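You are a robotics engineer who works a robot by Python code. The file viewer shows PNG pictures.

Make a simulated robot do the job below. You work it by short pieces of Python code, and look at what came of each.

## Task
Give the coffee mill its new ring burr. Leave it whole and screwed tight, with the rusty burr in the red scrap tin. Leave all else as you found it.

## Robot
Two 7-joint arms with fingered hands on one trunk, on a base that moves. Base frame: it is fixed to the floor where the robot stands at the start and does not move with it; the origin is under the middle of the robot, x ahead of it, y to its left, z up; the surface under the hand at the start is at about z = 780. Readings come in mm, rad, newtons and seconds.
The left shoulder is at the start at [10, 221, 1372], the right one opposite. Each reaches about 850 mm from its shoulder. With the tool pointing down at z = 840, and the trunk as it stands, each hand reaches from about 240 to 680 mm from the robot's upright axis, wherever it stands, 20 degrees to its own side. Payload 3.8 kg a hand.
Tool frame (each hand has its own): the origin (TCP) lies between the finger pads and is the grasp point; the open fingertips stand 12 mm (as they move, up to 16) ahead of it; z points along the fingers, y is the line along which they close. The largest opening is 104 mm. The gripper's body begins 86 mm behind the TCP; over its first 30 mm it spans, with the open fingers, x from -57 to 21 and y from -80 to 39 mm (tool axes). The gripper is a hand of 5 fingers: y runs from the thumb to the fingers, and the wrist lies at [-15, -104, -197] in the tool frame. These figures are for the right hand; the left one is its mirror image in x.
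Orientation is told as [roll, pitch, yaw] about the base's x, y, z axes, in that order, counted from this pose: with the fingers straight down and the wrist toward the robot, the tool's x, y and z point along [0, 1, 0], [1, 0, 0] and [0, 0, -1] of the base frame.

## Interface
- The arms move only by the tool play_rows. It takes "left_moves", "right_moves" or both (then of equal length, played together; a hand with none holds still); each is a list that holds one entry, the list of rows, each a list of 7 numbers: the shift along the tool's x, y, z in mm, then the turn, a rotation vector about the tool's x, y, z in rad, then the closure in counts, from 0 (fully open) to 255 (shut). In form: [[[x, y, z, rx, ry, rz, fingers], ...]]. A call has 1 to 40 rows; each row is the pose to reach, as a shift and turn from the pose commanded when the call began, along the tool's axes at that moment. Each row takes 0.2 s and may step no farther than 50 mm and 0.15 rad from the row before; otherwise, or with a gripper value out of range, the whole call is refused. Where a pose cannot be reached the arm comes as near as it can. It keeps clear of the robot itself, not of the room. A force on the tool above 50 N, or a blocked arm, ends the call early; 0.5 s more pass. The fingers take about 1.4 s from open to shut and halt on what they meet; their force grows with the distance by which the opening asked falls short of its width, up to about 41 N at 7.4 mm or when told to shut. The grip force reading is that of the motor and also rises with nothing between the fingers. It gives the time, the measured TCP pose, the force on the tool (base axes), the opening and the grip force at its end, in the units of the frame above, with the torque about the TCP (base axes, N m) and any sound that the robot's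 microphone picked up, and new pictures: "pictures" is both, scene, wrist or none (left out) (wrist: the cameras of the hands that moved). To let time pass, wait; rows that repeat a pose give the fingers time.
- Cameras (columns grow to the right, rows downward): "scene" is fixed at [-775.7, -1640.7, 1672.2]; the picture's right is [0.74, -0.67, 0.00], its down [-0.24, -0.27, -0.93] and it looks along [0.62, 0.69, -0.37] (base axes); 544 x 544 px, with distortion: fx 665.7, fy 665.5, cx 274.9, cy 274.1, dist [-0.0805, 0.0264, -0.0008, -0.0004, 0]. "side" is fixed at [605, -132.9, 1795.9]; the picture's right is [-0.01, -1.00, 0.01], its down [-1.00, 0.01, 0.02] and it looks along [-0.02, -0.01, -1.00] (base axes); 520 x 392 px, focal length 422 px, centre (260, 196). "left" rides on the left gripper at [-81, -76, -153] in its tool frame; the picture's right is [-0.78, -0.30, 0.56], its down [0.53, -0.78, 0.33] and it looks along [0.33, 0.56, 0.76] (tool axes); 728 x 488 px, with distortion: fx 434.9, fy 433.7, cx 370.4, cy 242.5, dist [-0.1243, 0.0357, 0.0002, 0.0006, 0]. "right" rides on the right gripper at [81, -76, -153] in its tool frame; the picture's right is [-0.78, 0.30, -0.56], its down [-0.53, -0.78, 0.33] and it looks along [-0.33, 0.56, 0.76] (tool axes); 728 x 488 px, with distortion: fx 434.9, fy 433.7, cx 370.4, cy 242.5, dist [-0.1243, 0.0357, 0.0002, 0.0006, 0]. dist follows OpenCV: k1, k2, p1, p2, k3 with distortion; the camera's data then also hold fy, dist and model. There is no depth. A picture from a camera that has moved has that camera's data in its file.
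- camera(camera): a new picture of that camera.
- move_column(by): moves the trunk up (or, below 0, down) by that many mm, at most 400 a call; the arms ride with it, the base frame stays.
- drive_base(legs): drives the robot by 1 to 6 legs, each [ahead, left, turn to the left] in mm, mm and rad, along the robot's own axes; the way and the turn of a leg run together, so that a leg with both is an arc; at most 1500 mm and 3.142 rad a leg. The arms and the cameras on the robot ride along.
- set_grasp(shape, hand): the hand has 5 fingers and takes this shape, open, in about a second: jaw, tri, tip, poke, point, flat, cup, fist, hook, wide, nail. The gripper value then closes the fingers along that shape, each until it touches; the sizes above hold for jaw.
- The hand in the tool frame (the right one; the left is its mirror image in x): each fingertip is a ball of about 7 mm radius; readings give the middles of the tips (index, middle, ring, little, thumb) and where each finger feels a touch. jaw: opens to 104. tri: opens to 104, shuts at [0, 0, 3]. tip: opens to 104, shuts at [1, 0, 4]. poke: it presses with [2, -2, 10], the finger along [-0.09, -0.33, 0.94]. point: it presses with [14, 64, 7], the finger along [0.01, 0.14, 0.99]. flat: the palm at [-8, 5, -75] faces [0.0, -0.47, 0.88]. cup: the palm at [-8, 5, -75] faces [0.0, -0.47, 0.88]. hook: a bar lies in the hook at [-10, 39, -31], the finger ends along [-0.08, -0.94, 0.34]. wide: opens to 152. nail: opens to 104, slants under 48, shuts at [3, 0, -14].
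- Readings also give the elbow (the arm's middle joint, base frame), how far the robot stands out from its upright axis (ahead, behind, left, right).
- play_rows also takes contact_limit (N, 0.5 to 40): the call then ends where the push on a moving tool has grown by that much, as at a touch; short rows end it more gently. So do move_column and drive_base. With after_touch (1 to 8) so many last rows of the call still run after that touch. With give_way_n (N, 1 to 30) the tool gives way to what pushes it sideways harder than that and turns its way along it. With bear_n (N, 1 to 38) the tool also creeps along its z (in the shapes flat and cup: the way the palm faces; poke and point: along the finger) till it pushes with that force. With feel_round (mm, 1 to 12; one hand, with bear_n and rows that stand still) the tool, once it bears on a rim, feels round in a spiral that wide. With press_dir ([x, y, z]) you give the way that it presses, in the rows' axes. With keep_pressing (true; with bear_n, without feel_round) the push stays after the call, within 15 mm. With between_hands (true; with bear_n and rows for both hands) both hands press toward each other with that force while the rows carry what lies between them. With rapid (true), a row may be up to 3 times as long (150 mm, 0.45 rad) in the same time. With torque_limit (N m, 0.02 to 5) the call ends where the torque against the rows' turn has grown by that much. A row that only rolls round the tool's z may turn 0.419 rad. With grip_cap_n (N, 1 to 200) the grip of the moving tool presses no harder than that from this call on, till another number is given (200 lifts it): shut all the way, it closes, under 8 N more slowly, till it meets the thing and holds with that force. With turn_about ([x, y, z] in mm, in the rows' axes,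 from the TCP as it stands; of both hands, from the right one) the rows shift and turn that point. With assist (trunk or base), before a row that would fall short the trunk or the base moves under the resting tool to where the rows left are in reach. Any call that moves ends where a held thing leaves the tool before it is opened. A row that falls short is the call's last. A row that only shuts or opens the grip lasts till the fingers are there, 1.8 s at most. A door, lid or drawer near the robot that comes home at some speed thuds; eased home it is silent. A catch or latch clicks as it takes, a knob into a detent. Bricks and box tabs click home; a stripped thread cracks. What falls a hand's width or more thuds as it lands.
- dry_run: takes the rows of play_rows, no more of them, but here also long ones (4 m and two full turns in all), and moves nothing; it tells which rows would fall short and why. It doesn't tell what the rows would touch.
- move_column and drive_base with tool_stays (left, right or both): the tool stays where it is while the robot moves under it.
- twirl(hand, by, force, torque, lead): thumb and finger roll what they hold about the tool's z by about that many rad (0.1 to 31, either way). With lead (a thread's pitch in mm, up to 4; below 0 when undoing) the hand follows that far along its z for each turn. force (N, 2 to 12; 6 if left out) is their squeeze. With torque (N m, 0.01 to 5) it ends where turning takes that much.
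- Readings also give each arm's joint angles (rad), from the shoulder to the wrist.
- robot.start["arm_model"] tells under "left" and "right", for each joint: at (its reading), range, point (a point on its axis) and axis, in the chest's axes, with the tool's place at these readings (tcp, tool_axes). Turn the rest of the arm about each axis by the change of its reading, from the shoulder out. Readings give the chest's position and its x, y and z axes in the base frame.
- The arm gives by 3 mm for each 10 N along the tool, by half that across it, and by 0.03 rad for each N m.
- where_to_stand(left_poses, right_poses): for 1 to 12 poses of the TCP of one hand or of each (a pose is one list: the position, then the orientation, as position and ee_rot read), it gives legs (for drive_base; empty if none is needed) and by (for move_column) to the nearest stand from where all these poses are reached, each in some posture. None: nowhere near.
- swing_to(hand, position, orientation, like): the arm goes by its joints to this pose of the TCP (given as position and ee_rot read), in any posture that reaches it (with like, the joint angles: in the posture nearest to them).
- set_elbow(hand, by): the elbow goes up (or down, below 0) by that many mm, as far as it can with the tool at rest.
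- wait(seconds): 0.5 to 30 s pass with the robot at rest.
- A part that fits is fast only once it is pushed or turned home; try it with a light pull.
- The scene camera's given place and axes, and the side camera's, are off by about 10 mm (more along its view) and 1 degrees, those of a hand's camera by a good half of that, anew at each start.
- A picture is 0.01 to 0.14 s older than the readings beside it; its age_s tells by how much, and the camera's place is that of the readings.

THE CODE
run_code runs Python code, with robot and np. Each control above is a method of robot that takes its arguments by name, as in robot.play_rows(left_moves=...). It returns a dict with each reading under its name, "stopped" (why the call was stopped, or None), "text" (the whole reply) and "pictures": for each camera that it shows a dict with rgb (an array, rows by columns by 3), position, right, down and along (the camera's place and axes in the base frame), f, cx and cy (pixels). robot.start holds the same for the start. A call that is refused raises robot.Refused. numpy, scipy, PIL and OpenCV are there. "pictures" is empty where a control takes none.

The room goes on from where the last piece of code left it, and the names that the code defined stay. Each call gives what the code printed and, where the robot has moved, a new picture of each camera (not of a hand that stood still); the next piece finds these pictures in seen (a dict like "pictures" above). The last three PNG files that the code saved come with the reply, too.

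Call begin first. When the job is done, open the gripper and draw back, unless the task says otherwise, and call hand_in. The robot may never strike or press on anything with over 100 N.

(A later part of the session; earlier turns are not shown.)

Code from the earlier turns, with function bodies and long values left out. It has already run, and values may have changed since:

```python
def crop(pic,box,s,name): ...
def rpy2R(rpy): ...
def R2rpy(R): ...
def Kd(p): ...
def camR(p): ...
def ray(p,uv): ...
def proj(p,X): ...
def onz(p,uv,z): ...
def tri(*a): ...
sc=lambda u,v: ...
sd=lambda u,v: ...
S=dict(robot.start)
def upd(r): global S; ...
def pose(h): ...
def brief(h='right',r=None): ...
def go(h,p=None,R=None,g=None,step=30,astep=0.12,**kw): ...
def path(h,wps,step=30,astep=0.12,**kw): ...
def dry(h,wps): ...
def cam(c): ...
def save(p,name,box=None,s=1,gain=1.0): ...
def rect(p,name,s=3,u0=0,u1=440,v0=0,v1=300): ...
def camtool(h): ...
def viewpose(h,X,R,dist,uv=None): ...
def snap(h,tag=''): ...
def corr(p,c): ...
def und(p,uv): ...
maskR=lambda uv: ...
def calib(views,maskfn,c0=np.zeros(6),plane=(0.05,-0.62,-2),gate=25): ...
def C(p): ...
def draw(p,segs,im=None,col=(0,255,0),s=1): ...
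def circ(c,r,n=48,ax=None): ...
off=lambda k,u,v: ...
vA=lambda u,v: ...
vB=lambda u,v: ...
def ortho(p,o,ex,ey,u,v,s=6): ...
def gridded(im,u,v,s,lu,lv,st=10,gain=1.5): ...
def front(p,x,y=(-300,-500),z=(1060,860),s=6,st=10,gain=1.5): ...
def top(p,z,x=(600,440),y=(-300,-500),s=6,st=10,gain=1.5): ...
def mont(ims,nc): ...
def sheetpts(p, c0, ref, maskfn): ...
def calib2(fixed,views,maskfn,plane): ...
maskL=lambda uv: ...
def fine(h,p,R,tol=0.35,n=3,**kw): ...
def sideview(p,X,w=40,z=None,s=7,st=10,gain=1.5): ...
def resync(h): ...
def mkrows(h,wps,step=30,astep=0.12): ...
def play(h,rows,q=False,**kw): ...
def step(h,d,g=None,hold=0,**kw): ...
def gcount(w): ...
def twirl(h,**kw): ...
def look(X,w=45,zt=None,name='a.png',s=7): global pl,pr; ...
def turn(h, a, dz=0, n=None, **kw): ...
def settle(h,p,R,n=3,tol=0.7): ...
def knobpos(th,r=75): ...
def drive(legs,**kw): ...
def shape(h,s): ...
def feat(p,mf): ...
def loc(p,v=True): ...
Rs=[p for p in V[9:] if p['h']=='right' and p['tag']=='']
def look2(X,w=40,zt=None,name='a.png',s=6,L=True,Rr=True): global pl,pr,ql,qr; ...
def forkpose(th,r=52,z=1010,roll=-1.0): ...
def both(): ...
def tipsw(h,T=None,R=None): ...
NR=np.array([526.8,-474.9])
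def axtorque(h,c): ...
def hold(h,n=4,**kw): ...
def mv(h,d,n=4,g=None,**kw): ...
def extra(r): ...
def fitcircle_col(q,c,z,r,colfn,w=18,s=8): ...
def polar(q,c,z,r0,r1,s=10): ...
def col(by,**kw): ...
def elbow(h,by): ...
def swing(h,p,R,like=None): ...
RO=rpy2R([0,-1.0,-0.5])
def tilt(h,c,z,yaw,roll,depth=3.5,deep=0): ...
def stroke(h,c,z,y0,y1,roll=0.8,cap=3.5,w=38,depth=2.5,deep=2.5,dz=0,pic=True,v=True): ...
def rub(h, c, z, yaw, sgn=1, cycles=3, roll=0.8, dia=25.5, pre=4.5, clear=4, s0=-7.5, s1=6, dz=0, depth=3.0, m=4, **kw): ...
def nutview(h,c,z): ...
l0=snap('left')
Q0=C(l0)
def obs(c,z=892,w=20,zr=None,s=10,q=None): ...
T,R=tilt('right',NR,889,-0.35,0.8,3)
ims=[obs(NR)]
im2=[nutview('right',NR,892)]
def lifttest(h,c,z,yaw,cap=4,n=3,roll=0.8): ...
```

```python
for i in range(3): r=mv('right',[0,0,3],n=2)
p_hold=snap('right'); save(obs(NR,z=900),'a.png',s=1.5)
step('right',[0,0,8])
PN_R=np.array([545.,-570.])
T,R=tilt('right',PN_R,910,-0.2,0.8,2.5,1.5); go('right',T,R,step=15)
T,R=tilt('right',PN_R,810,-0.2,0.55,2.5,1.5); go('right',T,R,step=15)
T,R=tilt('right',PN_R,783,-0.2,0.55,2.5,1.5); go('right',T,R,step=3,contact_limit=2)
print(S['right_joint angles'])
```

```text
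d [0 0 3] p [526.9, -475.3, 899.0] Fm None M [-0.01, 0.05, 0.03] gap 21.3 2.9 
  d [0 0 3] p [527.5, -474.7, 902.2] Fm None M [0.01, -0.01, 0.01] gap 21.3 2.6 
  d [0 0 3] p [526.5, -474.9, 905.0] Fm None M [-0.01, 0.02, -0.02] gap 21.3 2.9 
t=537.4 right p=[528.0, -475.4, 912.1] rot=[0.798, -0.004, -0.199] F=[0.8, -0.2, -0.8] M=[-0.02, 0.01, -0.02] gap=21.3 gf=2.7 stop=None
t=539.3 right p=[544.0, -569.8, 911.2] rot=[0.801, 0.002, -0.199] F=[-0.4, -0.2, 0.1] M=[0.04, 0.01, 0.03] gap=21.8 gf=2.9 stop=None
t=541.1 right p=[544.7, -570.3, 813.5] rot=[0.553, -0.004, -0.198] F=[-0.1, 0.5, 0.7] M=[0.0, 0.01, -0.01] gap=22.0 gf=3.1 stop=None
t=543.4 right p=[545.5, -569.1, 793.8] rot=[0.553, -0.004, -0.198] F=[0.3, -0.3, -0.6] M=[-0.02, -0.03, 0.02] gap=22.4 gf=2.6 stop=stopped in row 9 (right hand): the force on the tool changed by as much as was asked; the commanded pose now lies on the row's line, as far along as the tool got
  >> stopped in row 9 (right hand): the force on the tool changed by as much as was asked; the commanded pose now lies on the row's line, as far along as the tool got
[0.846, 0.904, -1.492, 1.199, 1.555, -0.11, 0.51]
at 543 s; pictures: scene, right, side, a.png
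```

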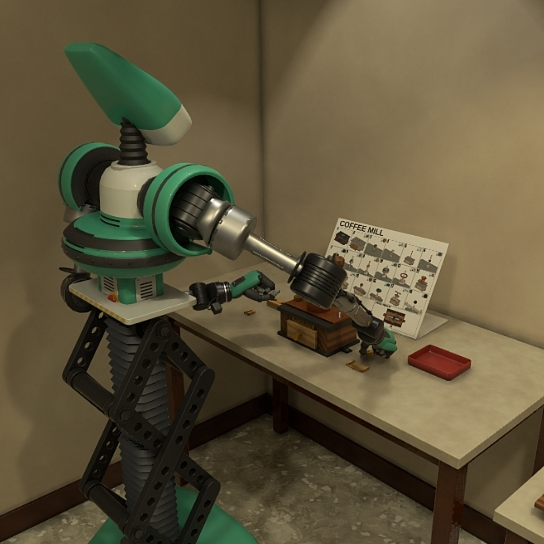

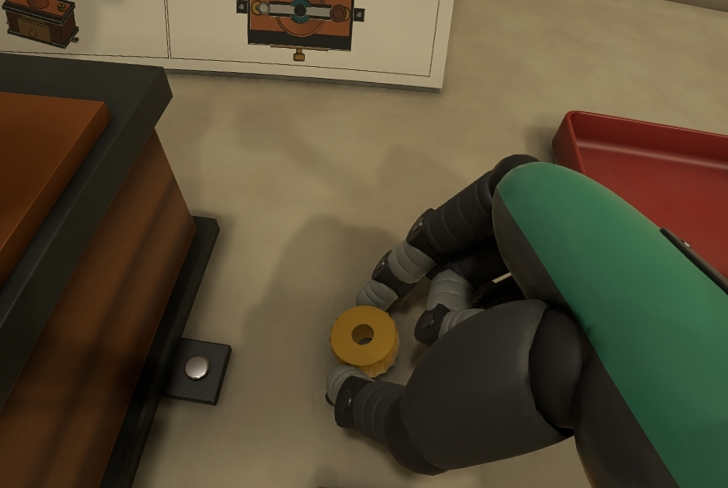

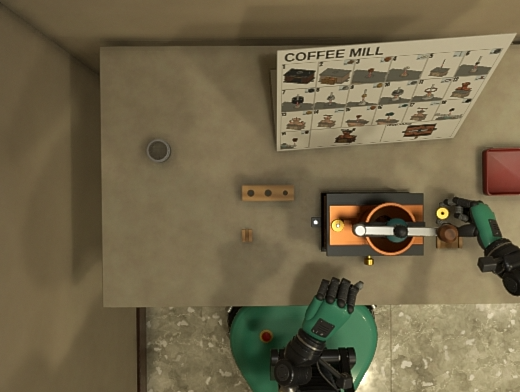

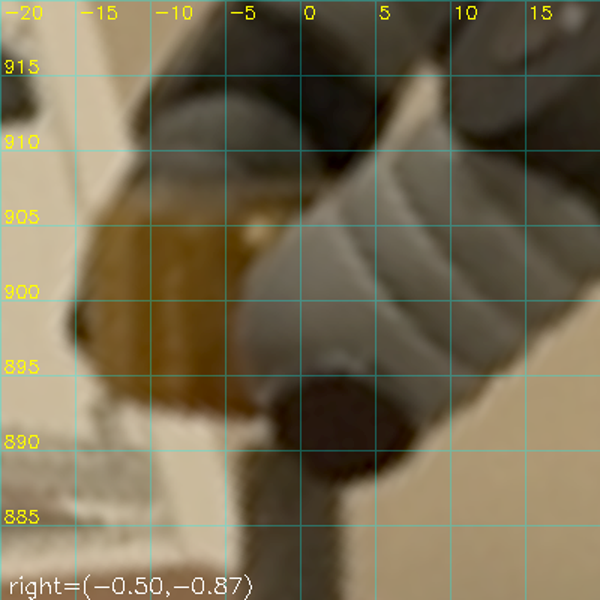

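```python
def feel_down(h,fmax=1.5,n=10,d=1.0,v=True):
    for i in range(n):
        r=step(h,[0,0,-d],hold=2,q=True); Fm=r.get(h+'_mean force',S[h+'_ft_force'])
        if v: print('  z',S[h+'_position'],Fm,S[h+'_finger_gap'],r['stopped'] or '')
        if Fm[2]>fmax: return True
    return False
feel_down('right')
print(S.get('right_touch'))
step('right',[0,0,0.5],g=gcount(36),hold=2)
step('right',[0,-3,12]); step('right',[0,-10,30])
pr=snap('right'); save(top(C(pr),792,(580,510),(-535,-605),8),'a.png')
```

```text
z [544.3, -569.4, 791.7] [0.16, -0.3, 0.6] 23.0 
  z [544.4, -569.2, 791.6] [-0.19, -0.08, 2.84] 22.7 
[[-1.8, 15.5, 6.7], None, None, None, [-1.1, -15.7, 4.7]]
t=547.0 right p=[544.8, -569.5, 791.2] rot=[0.548, 0.001, -0.197] F=[0.1, -0.8, 1.2] M=[0.03, 0.03, -0.01] gap=35.5 gf=0.1 stop=None
t=548.2 right p=[546.1, -571.9, 803.7] rot=[0.548, 0.001, -0.197] F=[-0.9, 0.1, 0.4] M=[-0.02, 0.02, 0.03] gap=37.0 gf=0.0 stop=None
t=549.2 right p=[545.1, -582.2, 833.5] rot=[0.547, 0.001, -0.197] F=[-0.7, 0.1, -0.1] M=[0.01, 0.0, -0.01] gap=37.3 gf=0.1 stop=None
at 549 s; pictures: scene, right, side, a.png
```

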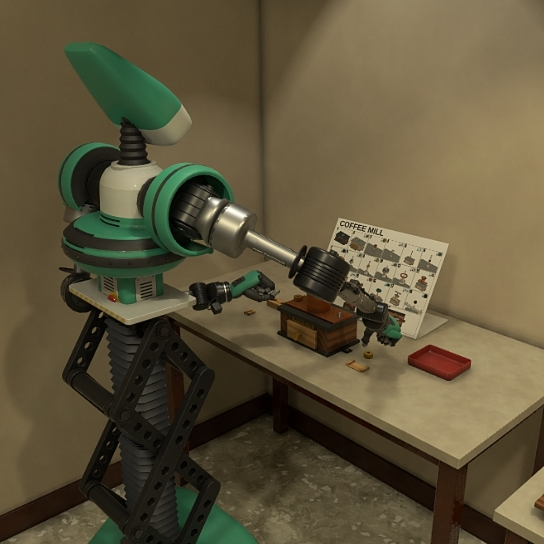

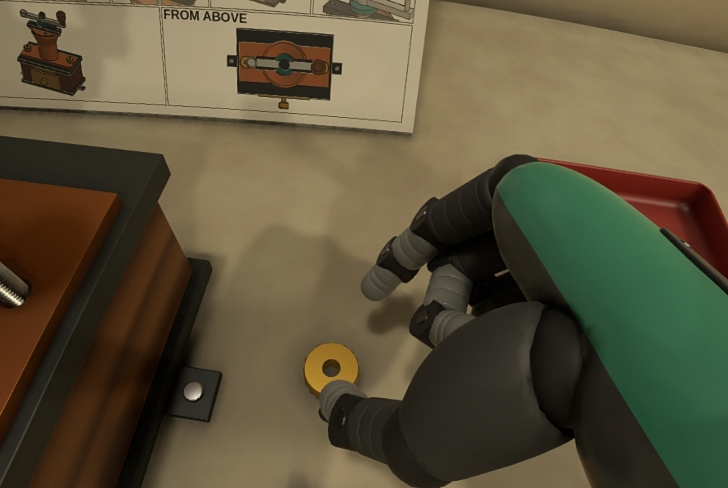

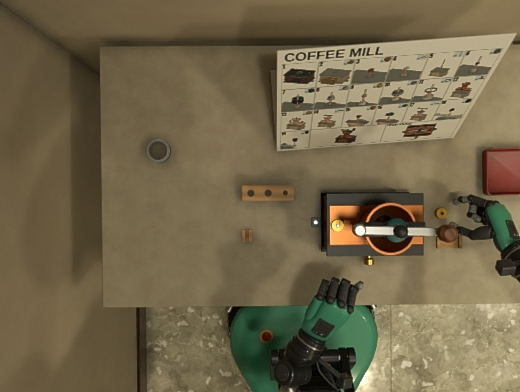

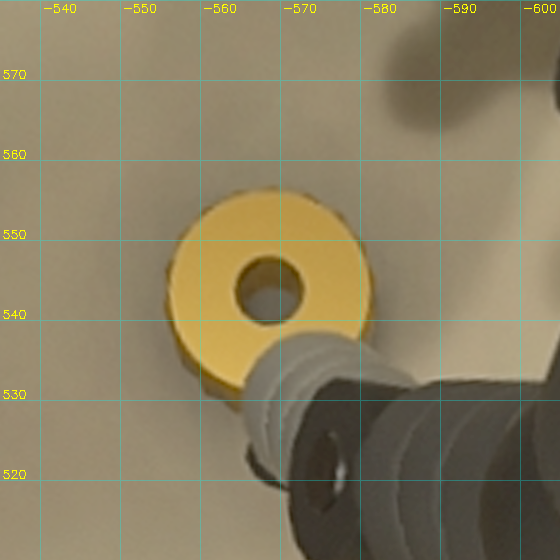

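```python
PN_R=np.array([543.8,-568.7])
path('right',[([520,-620,900],),([470,-640,1050],rpy2R([0.3,0,0]))])
path('left',[([400,-270,960],RO),([420,-220,1060],RO)])
col(80,tool_stays='both')
swing('right',[470,-600,1110],rpy2R([0,0,0.2]),like=[0.4,0.3,-0.3,1.8,0.2,-1.4,0.3])
shape('left','tip')
T,R=forkpose(0,56)
swing('left',T-70*R[:,2]+[0,0,20],R,like=[0.279,0.319,-0.412,1.569,1.035,-0.726,0.49])
go('left',g=gcount(48))
pl=snap('left'); ql=loc(pl); save(top(ql,1021,(570,480),(-290,-430),7),'a.png')
```

```text
t=551.6 right p=[469.2, -639.6, 1049.1] rot=[0.298, 0.002, -0.006] F=[0.2, 0.2, -0.3] M=[0.02, 0.0, -0.01] gap=37.3 gf=0.1 stop=None
t=553.4 left p=[422.4, -219.5, 1060.6] rot=[-0.002, -0.996, -0.5] F=[0.9, -1.0, -0.2] M=[-0.02, -0.02, -0.02] gap=96.1 gf=0.0 stop=None
[-444.0, 13.0] [-30.0, -299.4, 1371.9] None
t=558.2 right p=[470.5, -600.3, 1110.0] rot=[0.001, -0.005, 0.197] F=[0.7, 0.3, 0.3] M=[0.02, 0.01, 0.0] gap=37.3 gf=0.1 stop=None
[0.208, 0.546, 0.08, 2.005, 0.644, -1.536, -0.003]
t=562.1 left p=[527.2, -272.2, 1069.3] rot=[-0.999, -0.001, 0.0] F=[0.3, -0.6, 0.7] M=[0.0, 0.0, 0.03] gap=95.5 gf=0.1 stop=None
[0.297, 0.36, -0.379, 1.658, 1.021, -0.799, 0.574]
t=564.0 left p=[527.2, -272.2, 1069.1] rot=[-0.999, -0.001, 0.002] F=[-0.5, 0.4, -0.5] M=[0.03, -0.02, 0.0] gap=44.0 gf=0.1 stop=None
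left n 2870 E [ 0.34 -0.42  0.57] rot [-1.98  1.48 -0.  ] tcp [ 526.86 -271.78 1068.53]
at 564 s; pictures: scene, right, left, side, a.png
```

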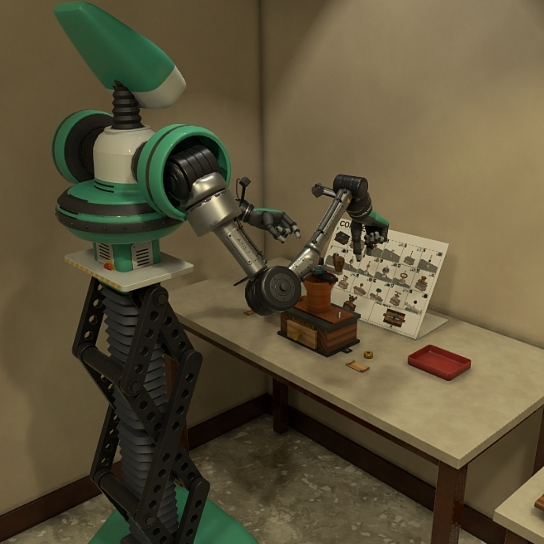

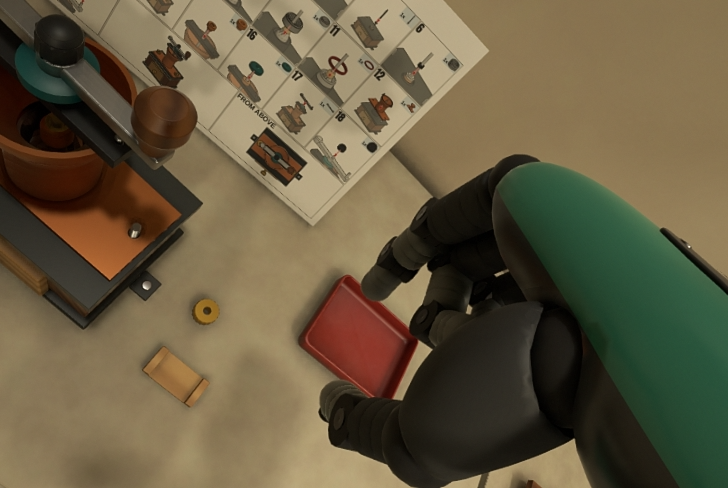

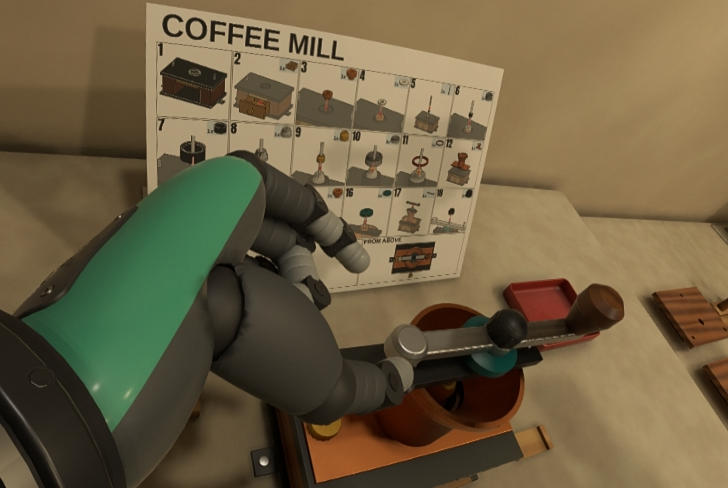

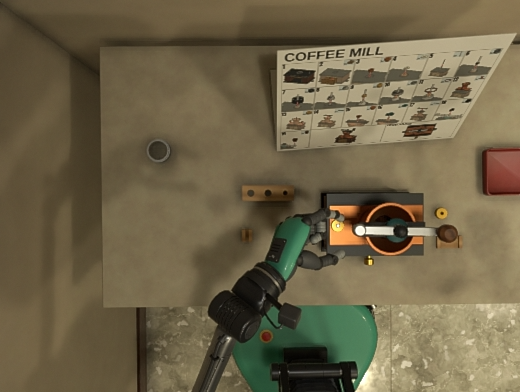

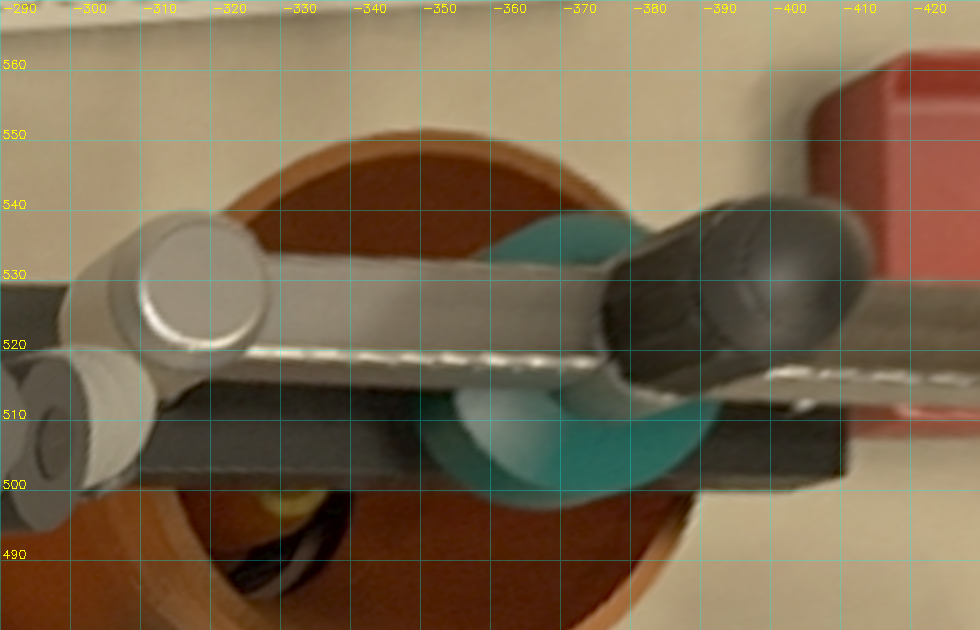

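```python
T,R=forkpose(-0.04,57.5)
go('left',T-25*R[:,2],R,step=10); go('left',T,R,step=5,contact_limit=4)
step('left',[0,0,0],g=gcount(19),hold=1,grip_cap_n=200)
NX=np.array([526.8,-391.])
R1=rpy2R([0,0,0.2])
path('right',[([*NX,1110],R1),([*NX,1050],R1,gcount(36))],step=20)
go('right',[*NX,1027],R1,step=5,contact_limit=3)
look2([*NX,1028]);
```

```text
t=565.6 left p=[528.5, -308.0, 1025.8] rot=[-0.999, 0.002, -0.038] F=[0.5, -0.4, 0.1] M=[-0.01, -0.04, -0.01] gap=44.5 gf=0.0 stop=None
t=567.2 left p=[527.8, -328.2, 1011.1] rot=[-1.001, 0.002, -0.038] F=[0.5, 0.0, 0.2] M=[0.02, -0.02, -0.02] gap=44.5 gf=0.0 stop=None
t=568.7 left p=[528.0, -328.9, 1012.1] rot=[-1.001, 0.001, -0.037] F=[0.3, 1.5, 1.6] M=[-0.11, -0.08, 0.11] gap=13.9 gf=5.7 stop=None
t=571.9 right p=[524.6, -391.9, 1107.4] rot=[-0.004, 0.002, 0.202] F=[-0.3, 0.7, 0.3] M=[0.02, 0.0, -0.02] gap=36.9 gf=0.1 stop=stopped in row 13 (left hand): the held thing left the tool; the commanded pose is now the measured one
  >> stopped in row 13 (left hand): the held thing left the tool; the commanded pose is now the measured one
t=575.6 right p=[527.3, -390.7, 1027.8] rot=[0.001, -0.002, 0.196] F=[-0.2, 0.5, -0.2] M=[0.02, -0.01, 0.03] gap=36.9 gf=0.0 stop=None
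left n 2831 E [-1.24 -2.4  -0.  ] rot [-1.05  1.09 -1.91] tcp [ 529.04 -326.7  1011.6 ]
right n 2008 E [0.01 0.55 0.79] rot [-0.4   0.97 -1.87] tcp [ 527.29 -391.25 1027.01]
at 576 s; pictures: scene, right, left, side, a.png
```

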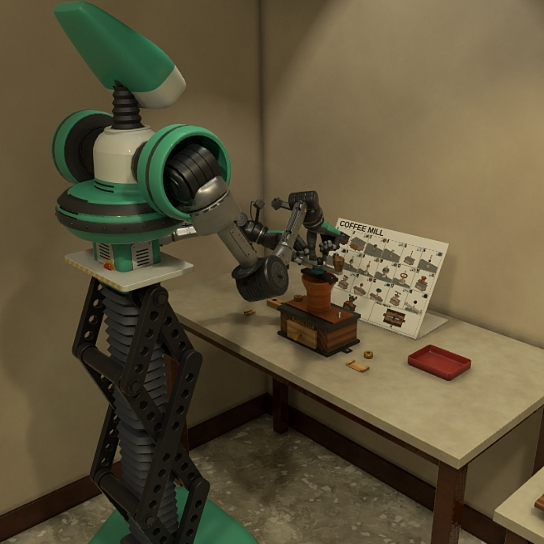

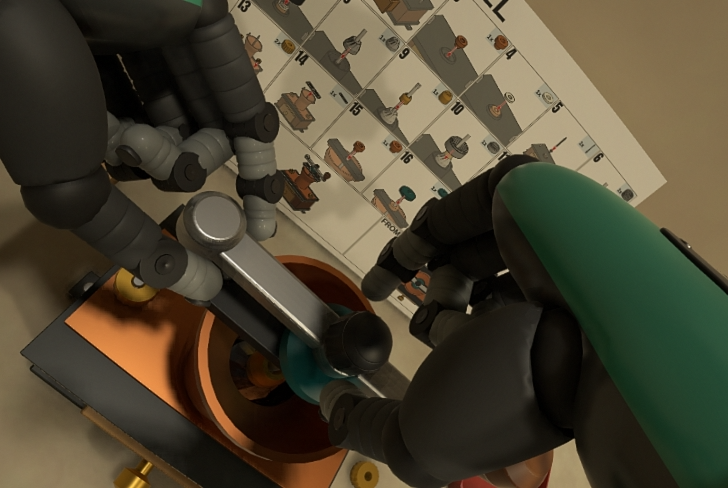

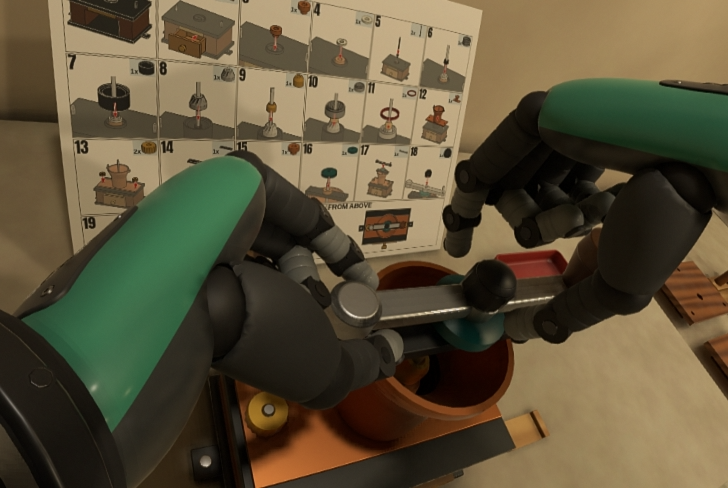

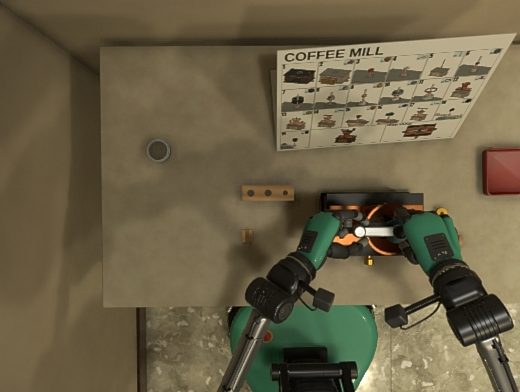

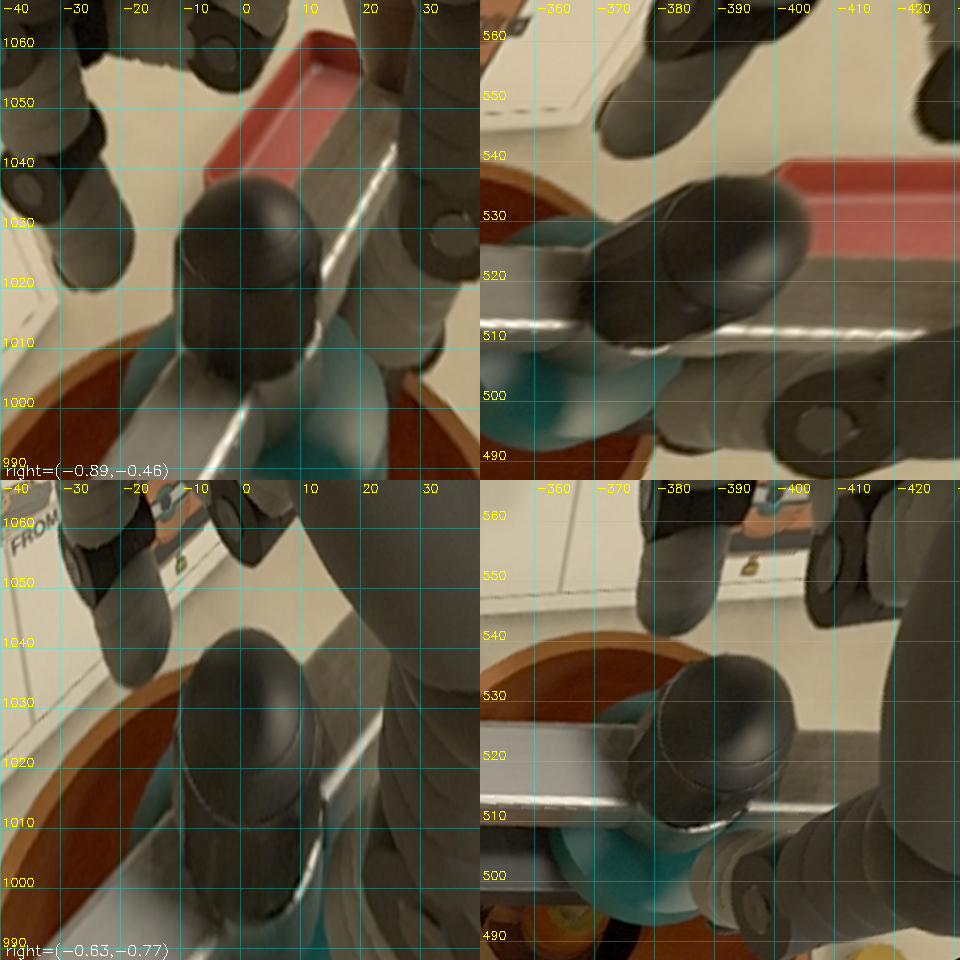

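```python
step('left',[0,0,0],g=gcount(23),hold=1)
NX=np.array([526.6,-390.2]); ps=[]
def capview(q,z=1028): return top(q,z,(NX[0]+22,NX[0]-22),(NX[1]+22,NX[1]-22),7,gain=2)
ims=[obs(NX,1025,q=ql,w=22,s=7)]
for i in range(3):
    ok,p=stroke('right',NX,1023,-0.15,0.85,roll=0,cap=4,w=35,depth=3.5); ps.append(p); both()
    if not ok: break
pr=snap('right'); ims.append(obs(NX,1025,q=ql,w=22,s=7))
save(np.hstack([capview(C(p)) for p in ps+[pr]]),'a.png'); save(np.hstack(ims),'b.png',s=1.5)
```

```text
t=576.2 left p=[527.8, -329.1, 1011.6] rot=[-1.001, 0.002, -0.036] F=[0.4, -0.2, 0.2] M=[-0.02, 0.01, 0.0] gap=25.9 gf=0.1 stop=None
t 582.6 z 1023.0 gap 15.8 11.9 gf 3.8 4.0 Fm [6.25, -2.97, 3.83] tz -0.073 p [528.0, -390.3, 1029.1] j6 -1.22 
   L [527.8, -327.8, 1011.8] [0.5, 0.9, 1.2] 0.0 | tips [0.9, 10.2, 3.6] [-1.5, -15.0, 2.2]
at 583 s; pictures: scene, right, side, a.png, b.png
```

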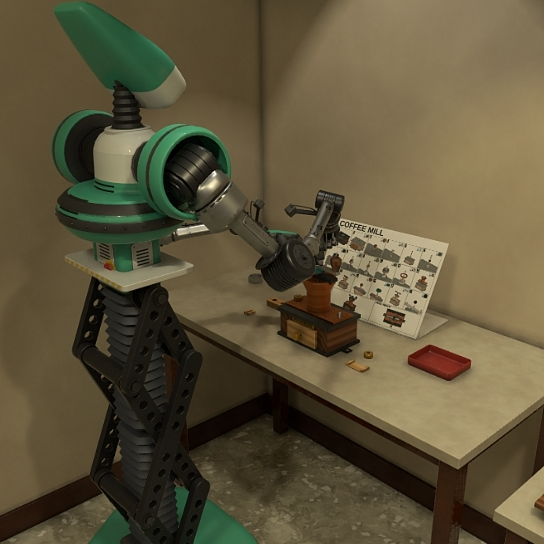

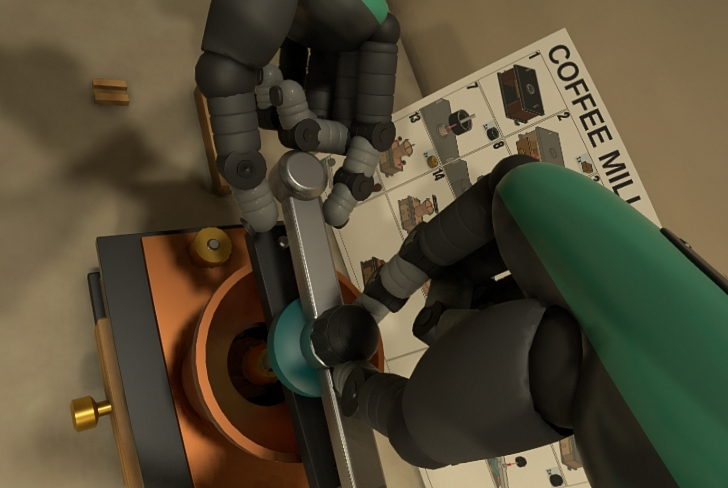

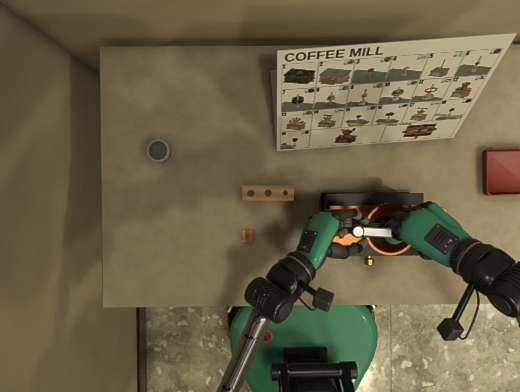

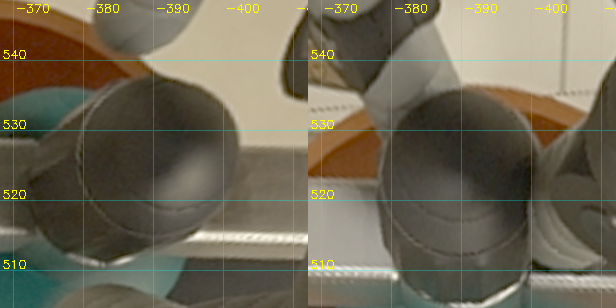

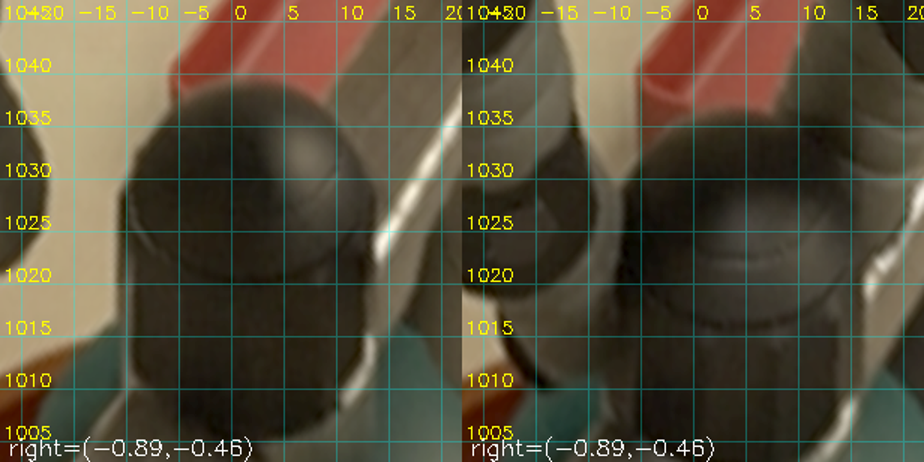

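```python
play('right',[[0,0,0,0,0,0,gcount(35)]]*2)
def vpose(c,z,yaw,ox=0,oy=0):
    R=rpy2R([0,0,yaw]); return np.array([c[0],c[1],z+3.5])+ox*R[:,0]+oy*R[:,1],R
step('right',[0,0,3]); resync('right')
path('right',[vpose(NX,1026,y,2) for y in np.linspace(0.75,-0.15,8)]); go('right',*vpose(NX,1023,-0.15,2))
step('right',[0,0,0.5],g=255,hold=2,grip_cap_n=4)
cr=[snap('right')]
for y in [-0.07,0.01,0.09,0.17,0.25,0.33,0.41]:
    r=play('right',mkrows('right',[vpose(NX,1023.5,y,2)])*3,q=True); cr.append(snap('right'))
    print(y,S['right_position'],'tz %.3f'%axtorque('right',NX),S['right_mean force'],S['right_finger_gap'],r.get('right_touch'),'L',S['left_mean force'])
    if S['right_finger_gap']<11 or np.linalg.norm(S['right_mean force'])>5: break
im=mont([p['rgb'][290:400,300:410] for p in cr],4); save(im,'a.png',s=3.2,gain=2.2)
```

```text
t=586.0 right p=[527.6, -390.5, 1029.6] rot=[-0.001, -0.012, 0.85] F=[0.0, -0.2, 0.5] M=[0.01, -0.02, -0.01] gap=32.9 gf=0.1 stop=None
t=586.5 right p=[526.6, -391.9, 1027.6] rot=[-0.001, -0.003, 0.85] F=[-0.7, 0.6, -0.2] M=[0.03, -0.01, 0.01] gap=33.0 gf=0.0 stop=None
t=590.1 right p=[526.5, -385.4, 1031.1] rot=[0.005, 0.0, -0.149] F=[0.0, -0.6, 0.0] M=[0.0, 0.04, 0.01] gap=33.0 gf=0.1 stop=None
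t=590.7 right p=[526.2, -387.0, 1028.0] rot=[0.005, 0.0, -0.147] F=[0.5, 0.0, -1.1] M=[-0.01, -0.03, 0.04] gap=33.0 gf=0.0 stop=None
t=592.3 right p=[526.3, -387.0, 1027.9] rot=[-0.004, 0.004, -0.145] F=[-0.1, 0.3, -1.2] M=[0.01, 0.02, -0.03] gap=18.3 gf=4.0 stop=None
-0.07 [527.6, -387.3, 1025.4] tz -0.018 [-0.11, 0.59, 0.69] 17.6 [[0.6, 10.1, 3.3], None, None, None, [0.1, -11.6, 2.7]] L [-0.14, -0.16, -0.09]
0.01 [526.6, -388.7, 1028.0] tz 0.039 [0.18, 0.73, -0.1] 12.5 [[-0.1, 12.6, 4.0], None, None, None, [0.3, -10.4, 3.1]] L [0.14, -0.33, 0.11]
0.09 [526.1, -388.2, 1028.0] tz 0.010 [0.36, 1.24, 0.73] 9.9 [[0.1, 11.1, 3.5], None, None, None, [-0.6, -11.6, 2.7]] L [-0.15, 0.91, 0.54]
at 595 s; pictures: scene, right, side, a.png
```

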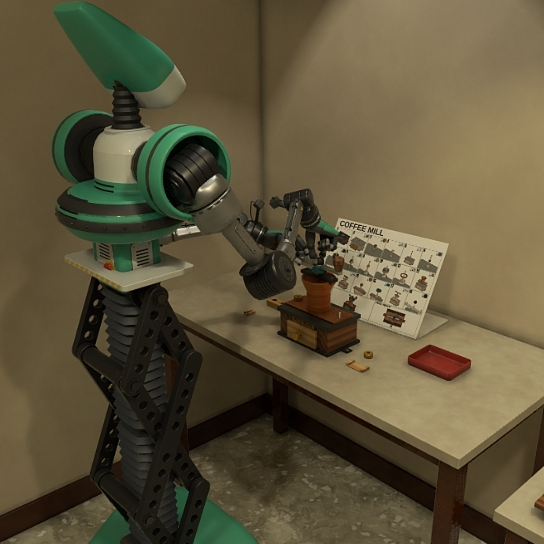

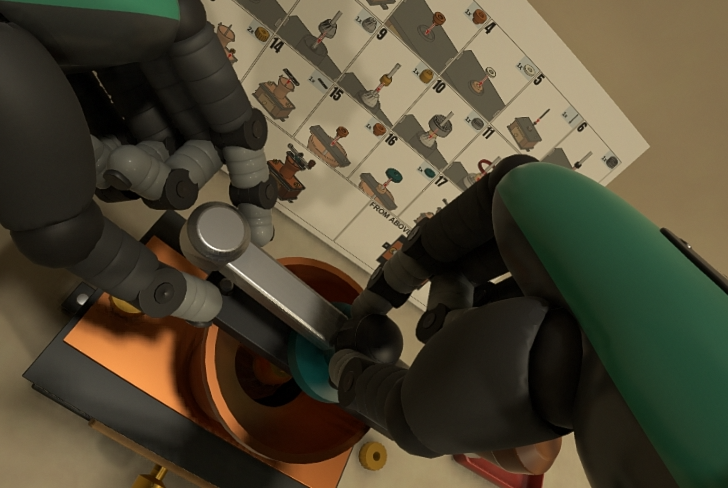

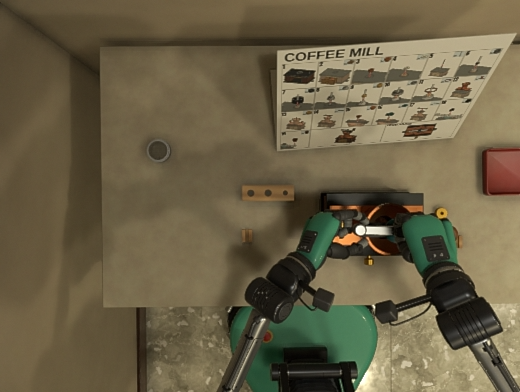

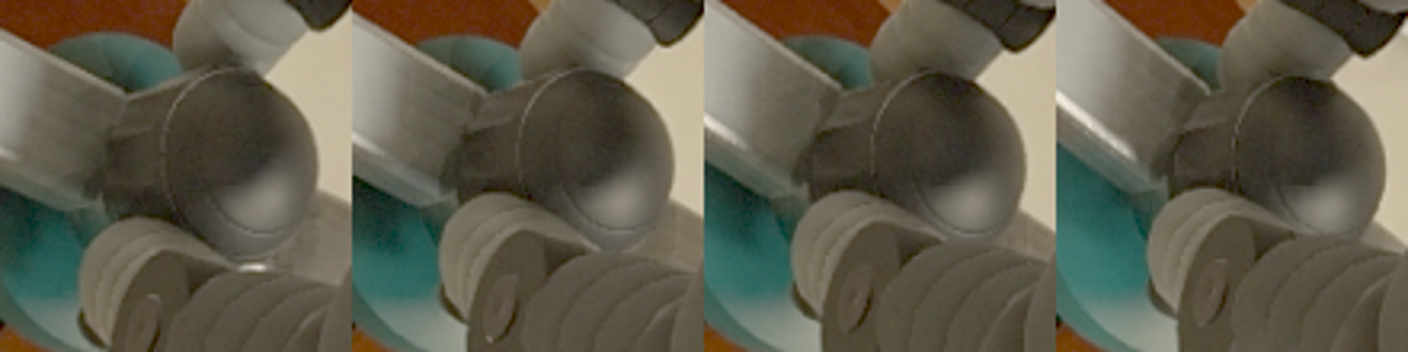

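```python
play('right',[[0,0,0,0,0,0,gcount(30)]]*2)
T,R=vpose(NX,1023,0.05); go('right',T+[0,0,2],R); go('right',T,R)
ims=[obs(NX,1025,q=ql,w=22,s=7)]; ps=[snap('right')]
for i in range(3):
    r=rub('right',NX,1023,0.05,roll=0,dia=23,pre=9.5,clear=3.5,s0=-9,s1=9,depth=3.5,m=5,cycles=3); brief(); both()
    ims.append(obs(NX,1025,q=ql,w=22,s=7)); ps.append(snap('right'))
save(np.vstack([np.hstack([capview(C(p)) for p in ps]),np.hstack(ims)]),'a.png')
```

```text
t=596.5 right p=[526.5, -389.4, 1027.1] rot=[-0.002, 0.002, 0.089] F=[-0.5, 0.0, 0.4] M=[0.01, 0.01, 0.01] gap=28.3 gf=0.0 stop=None
t=597.2 right p=[526.6, -390.1, 1029.2] rot=[-0.001, 0.001, 0.054] F=[0.5, 0.5, -0.1] M=[-0.04, 0.0, 0.01] gap=28.3 gf=0.0 stop=None
t=597.8 right p=[527.3, -391.3, 1027.4] rot=[-0.001, -0.001, 0.048] F=[-0.5, 0.8, 0.5] M=[-0.01, 0.0, 0.04] gap=28.3 gf=0.1 stop=None
t=606.1 right p=[525.5, -389.6, 1026.6] rot=[0.005, 0.002, 0.052] F=[-0.4, 0.1, -0.1] M=[-0.03, 0.01, -0.03] gap=29.8 gf=0.1 stop=None
   L [528.0, -329.2, 1011.5] [0.1, -0.7, -0.6] 0.0 | tips [-0.1, 21.6, 4.1] [-0.4, -22.8, 3.1]
t=614.4 right p=[526.6, -391.1, 1025.1] rot=[0.005, 0.002, 0.052] F=[-0.7, -1.0, 0.3] M=[0.01, 0.02, -0.01] gap=29.8 gf=0.1 stop=None
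   L [527.9, -329.5, 1011.5] [0.1, -0.1, 1.2] 0.1 | tips [-0.1, 21.6, 4.1] [-0.4, -22.8, 3.1]
t=622.6 right p=[526.4, -389.4, 1025.3] rot=[0.001, -0.002, 0.047] F=[-0.1, 0.4, 1.0] M=[0.02, 0.01, 0.01] gap=28.7 gf=0.0 stop=None
   L [528.0, -329.5, 1011.5] [0.3, -0.3, 0.8] 0.1 | tips [-0.1, 21.6, 4.1] [-0.4, -22.8, 3.1]
at 623 s; pictures: scene, right, side, a.png
```

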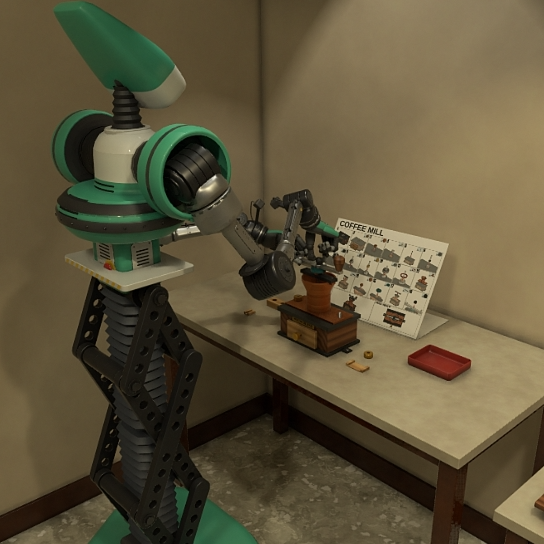

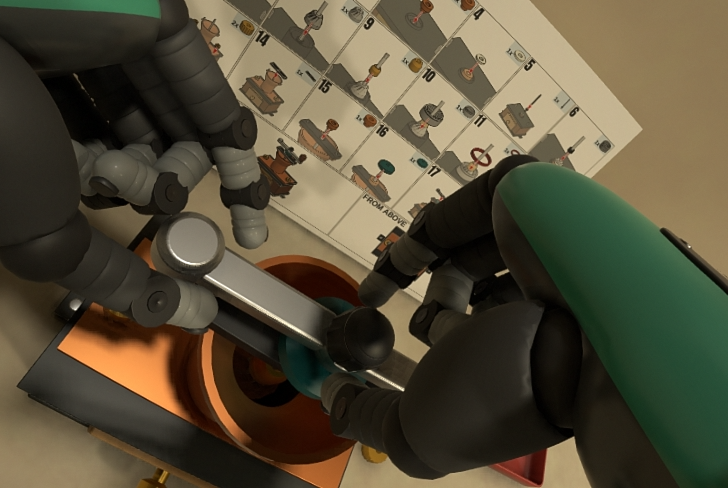

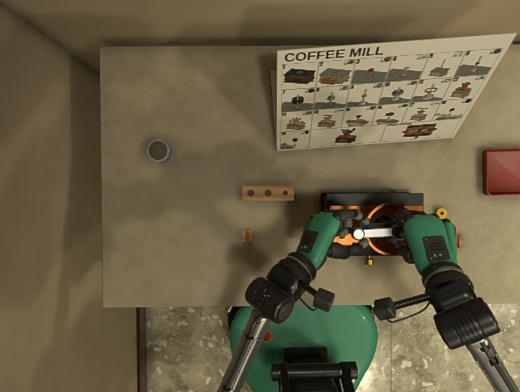

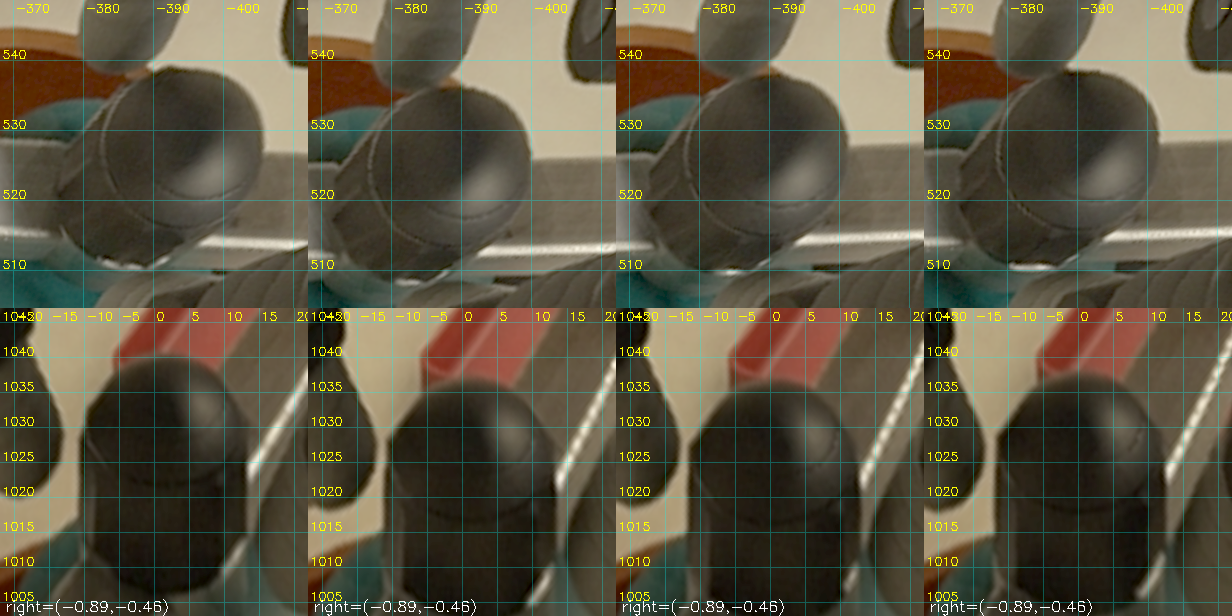

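```python
T,R=vpose(NX,1022.5,0.0)
go('right',T+[0,8,0],R,g=gcount(36))
cr=[]
def gom(h,p,R=None,n=4):
    r=play(h,mkrows(h,[(p,R)],step=49)[-1:]*n,q=True); return r
for dx,dy in [(8,8),(14,8),(18,8),(20,6),(20,3),(20,0),(20,-3),(20,-6),(20,-9),(19,-12)]:
    r=gom('right',T+[dx,dy,0]); cr.append(snap('right'))
    print(dx,dy,S['right_position'],'tz %.3f'%axtorque('right',NX+[3,0]),S['right_mean force'],r.get('right_touch'),'L',S['left_mean force'])
    if np.linalg.norm(S['right_mean force'])>13: break
gom('right',T+[8,-10,0],n=1); gom('right',T,n=1)
save(mont([top(C(p),1017,(550,505),(-367,-412),6,gain=2.2,st=100) for p in cr],5),'a.png')
```

```text
t=623.2 right p=[526.6, -380.8, 1026.2] rot=[0.003, -0.004, 0.003] F=[-0.6, 0.2, -0.3] M=[-0.04, -0.01, -0.04] gap=33.3 gf=0.1 stop=None
8 8 [533.6, -382.2, 1026.6] tz 0.002 [-0.27, -0.01, -0.25] None L [0.25, -0.04, 0.03]
14 8 [540.5, -383.4, 1026.6] tz -0.028 [-1.05, 0.13, 0.2] [None, None, None, None, [-2.5, -22.0, 2.3]] L [-0.11, 0.25, 0.01]
18 8 [543.8, -381.4, 1025.7] tz -0.009 [-2.31, 1.03, 0.59] [None, None, None, None, [-1.2, -23.4, 3.4]] L [-0.07, -0.21, -0.16]
20 6 [546.5, -383.7, 1027.6] tz 0.016 [-2.2, 1.68, 1.51] [None, None, None, None, [-1.6, -25.8, 3.2]] L [0.14, 0.07, 0.02]
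20 3 [544.9, -385.6, 1026.5] tz -0.038 [-2.76, 1.8, 1.31] [None, None, None, None, [-1.1, -25.8, 3.0]] L [-0.02, -0.23, 0.07]
20 0 [543.5, -387.0, 1026.2] tz -0.003 [-5.62, 4.59, 0.64] None L [0.07, -0.22, 0.27]
20 -3 [545.8, -391.4, 1026.2] tz 0.043 [-2.59, 4.59, 1.78] None L [0.07, -0.01, 0.09]
20 -6 [545.4, -397.0, 1025.9] tz 0.007 [-2.86, -0.27, 1.74] None L [-0.07, 0.18, -0.02]
20 -9 [547.5, -400.4, 1026.3] tz 0.012 [-1.45, -1.32, 2.02] None L [-0.17, -0.12, 0.12]
19 -12 [546.3, -402.7, 1025.2] tz -0.036 [-1.2, -0.73, 2.54] None L [-0.13, 0.24, 0.28]
at 639 s; pictures: scene, right, side, a.png
```

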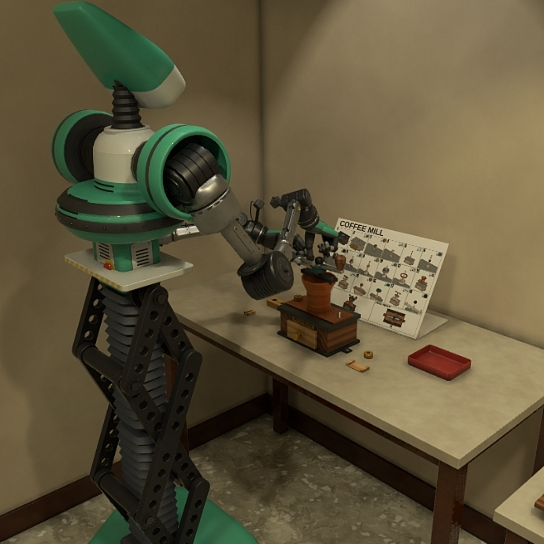

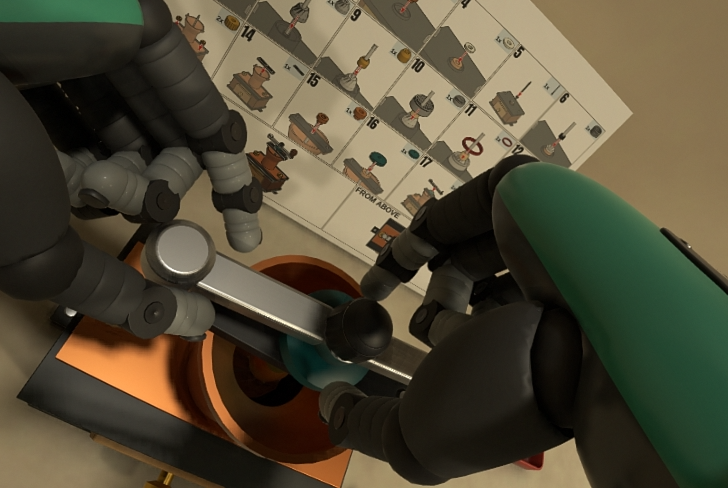

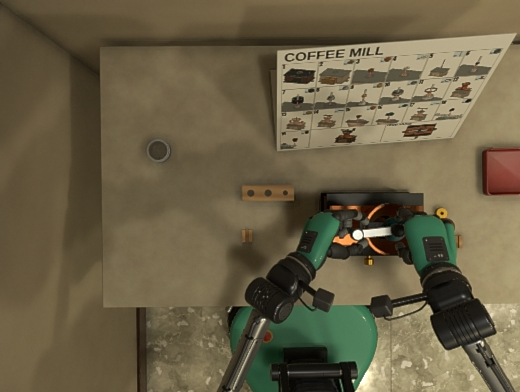

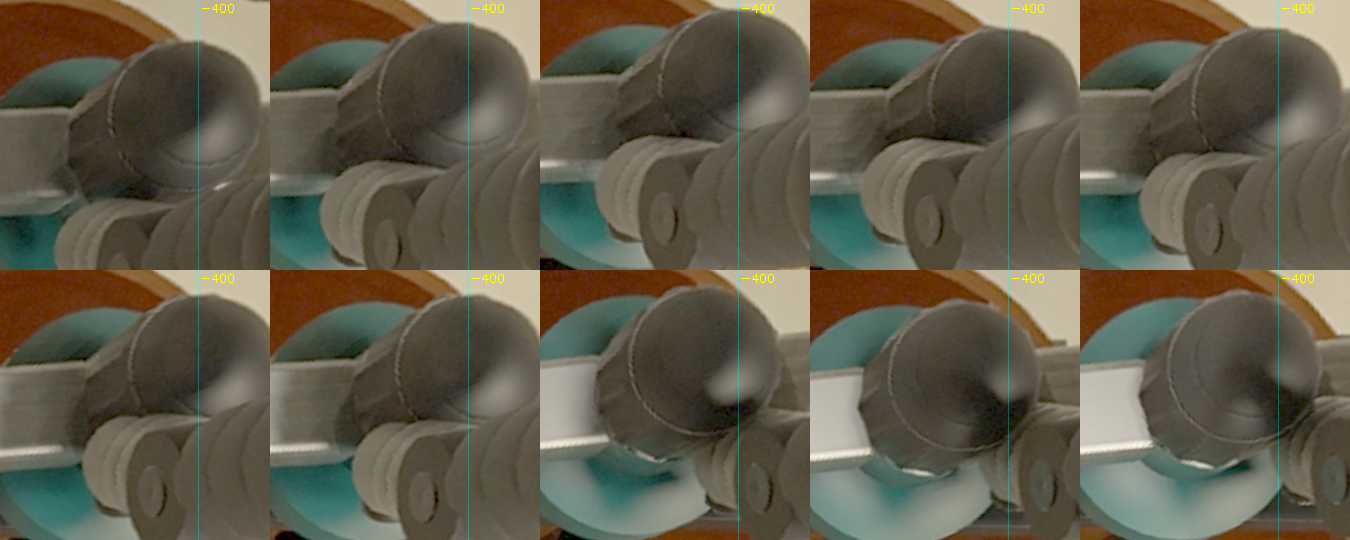

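```python
go('right',[*NX,1085],step=15); path('right',[([560,-455,1095],rpy2R([0,0,0.1])),([590,-470,1085],)])
pr=snap('right'); qr=loc(pr)
q150=loc(Rs[9],False); q154=loc(Rs[10],False)
save(np.hstack([top(q,1022,(552,502),(-365,-415),9,gain=2.4,st=100) for q in (q150,q154,qr)]),'a.png')
print(qr['position'])
```

```text
t=639.9 right p=[527.0, -389.3, 1085.7] rot=[0.003, -0.002, 0.001] F=[0.3, -0.2, 0.4] M=[0.03, 0.0, -0.03] gap=35.2 gf=0.0 stop=None
t=641.5 right p=[590.5, -469.4, 1083.9] rot=[0.002, 0.004, 0.101] F=[-0.1, -0.9, -0.1] M=[-0.05, -0.01, 0.02] gap=35.2 gf=0.1 stop=None
right n 2529 E [ 1.18 -0.06  0.79] rot [-0.76  2.06 -0.39] tcp [ 589.32 -469.34 1083.11]
[ 519.13 -398.55 1225.23]
at 641 s; pictures: scene, right, side, a.png
```

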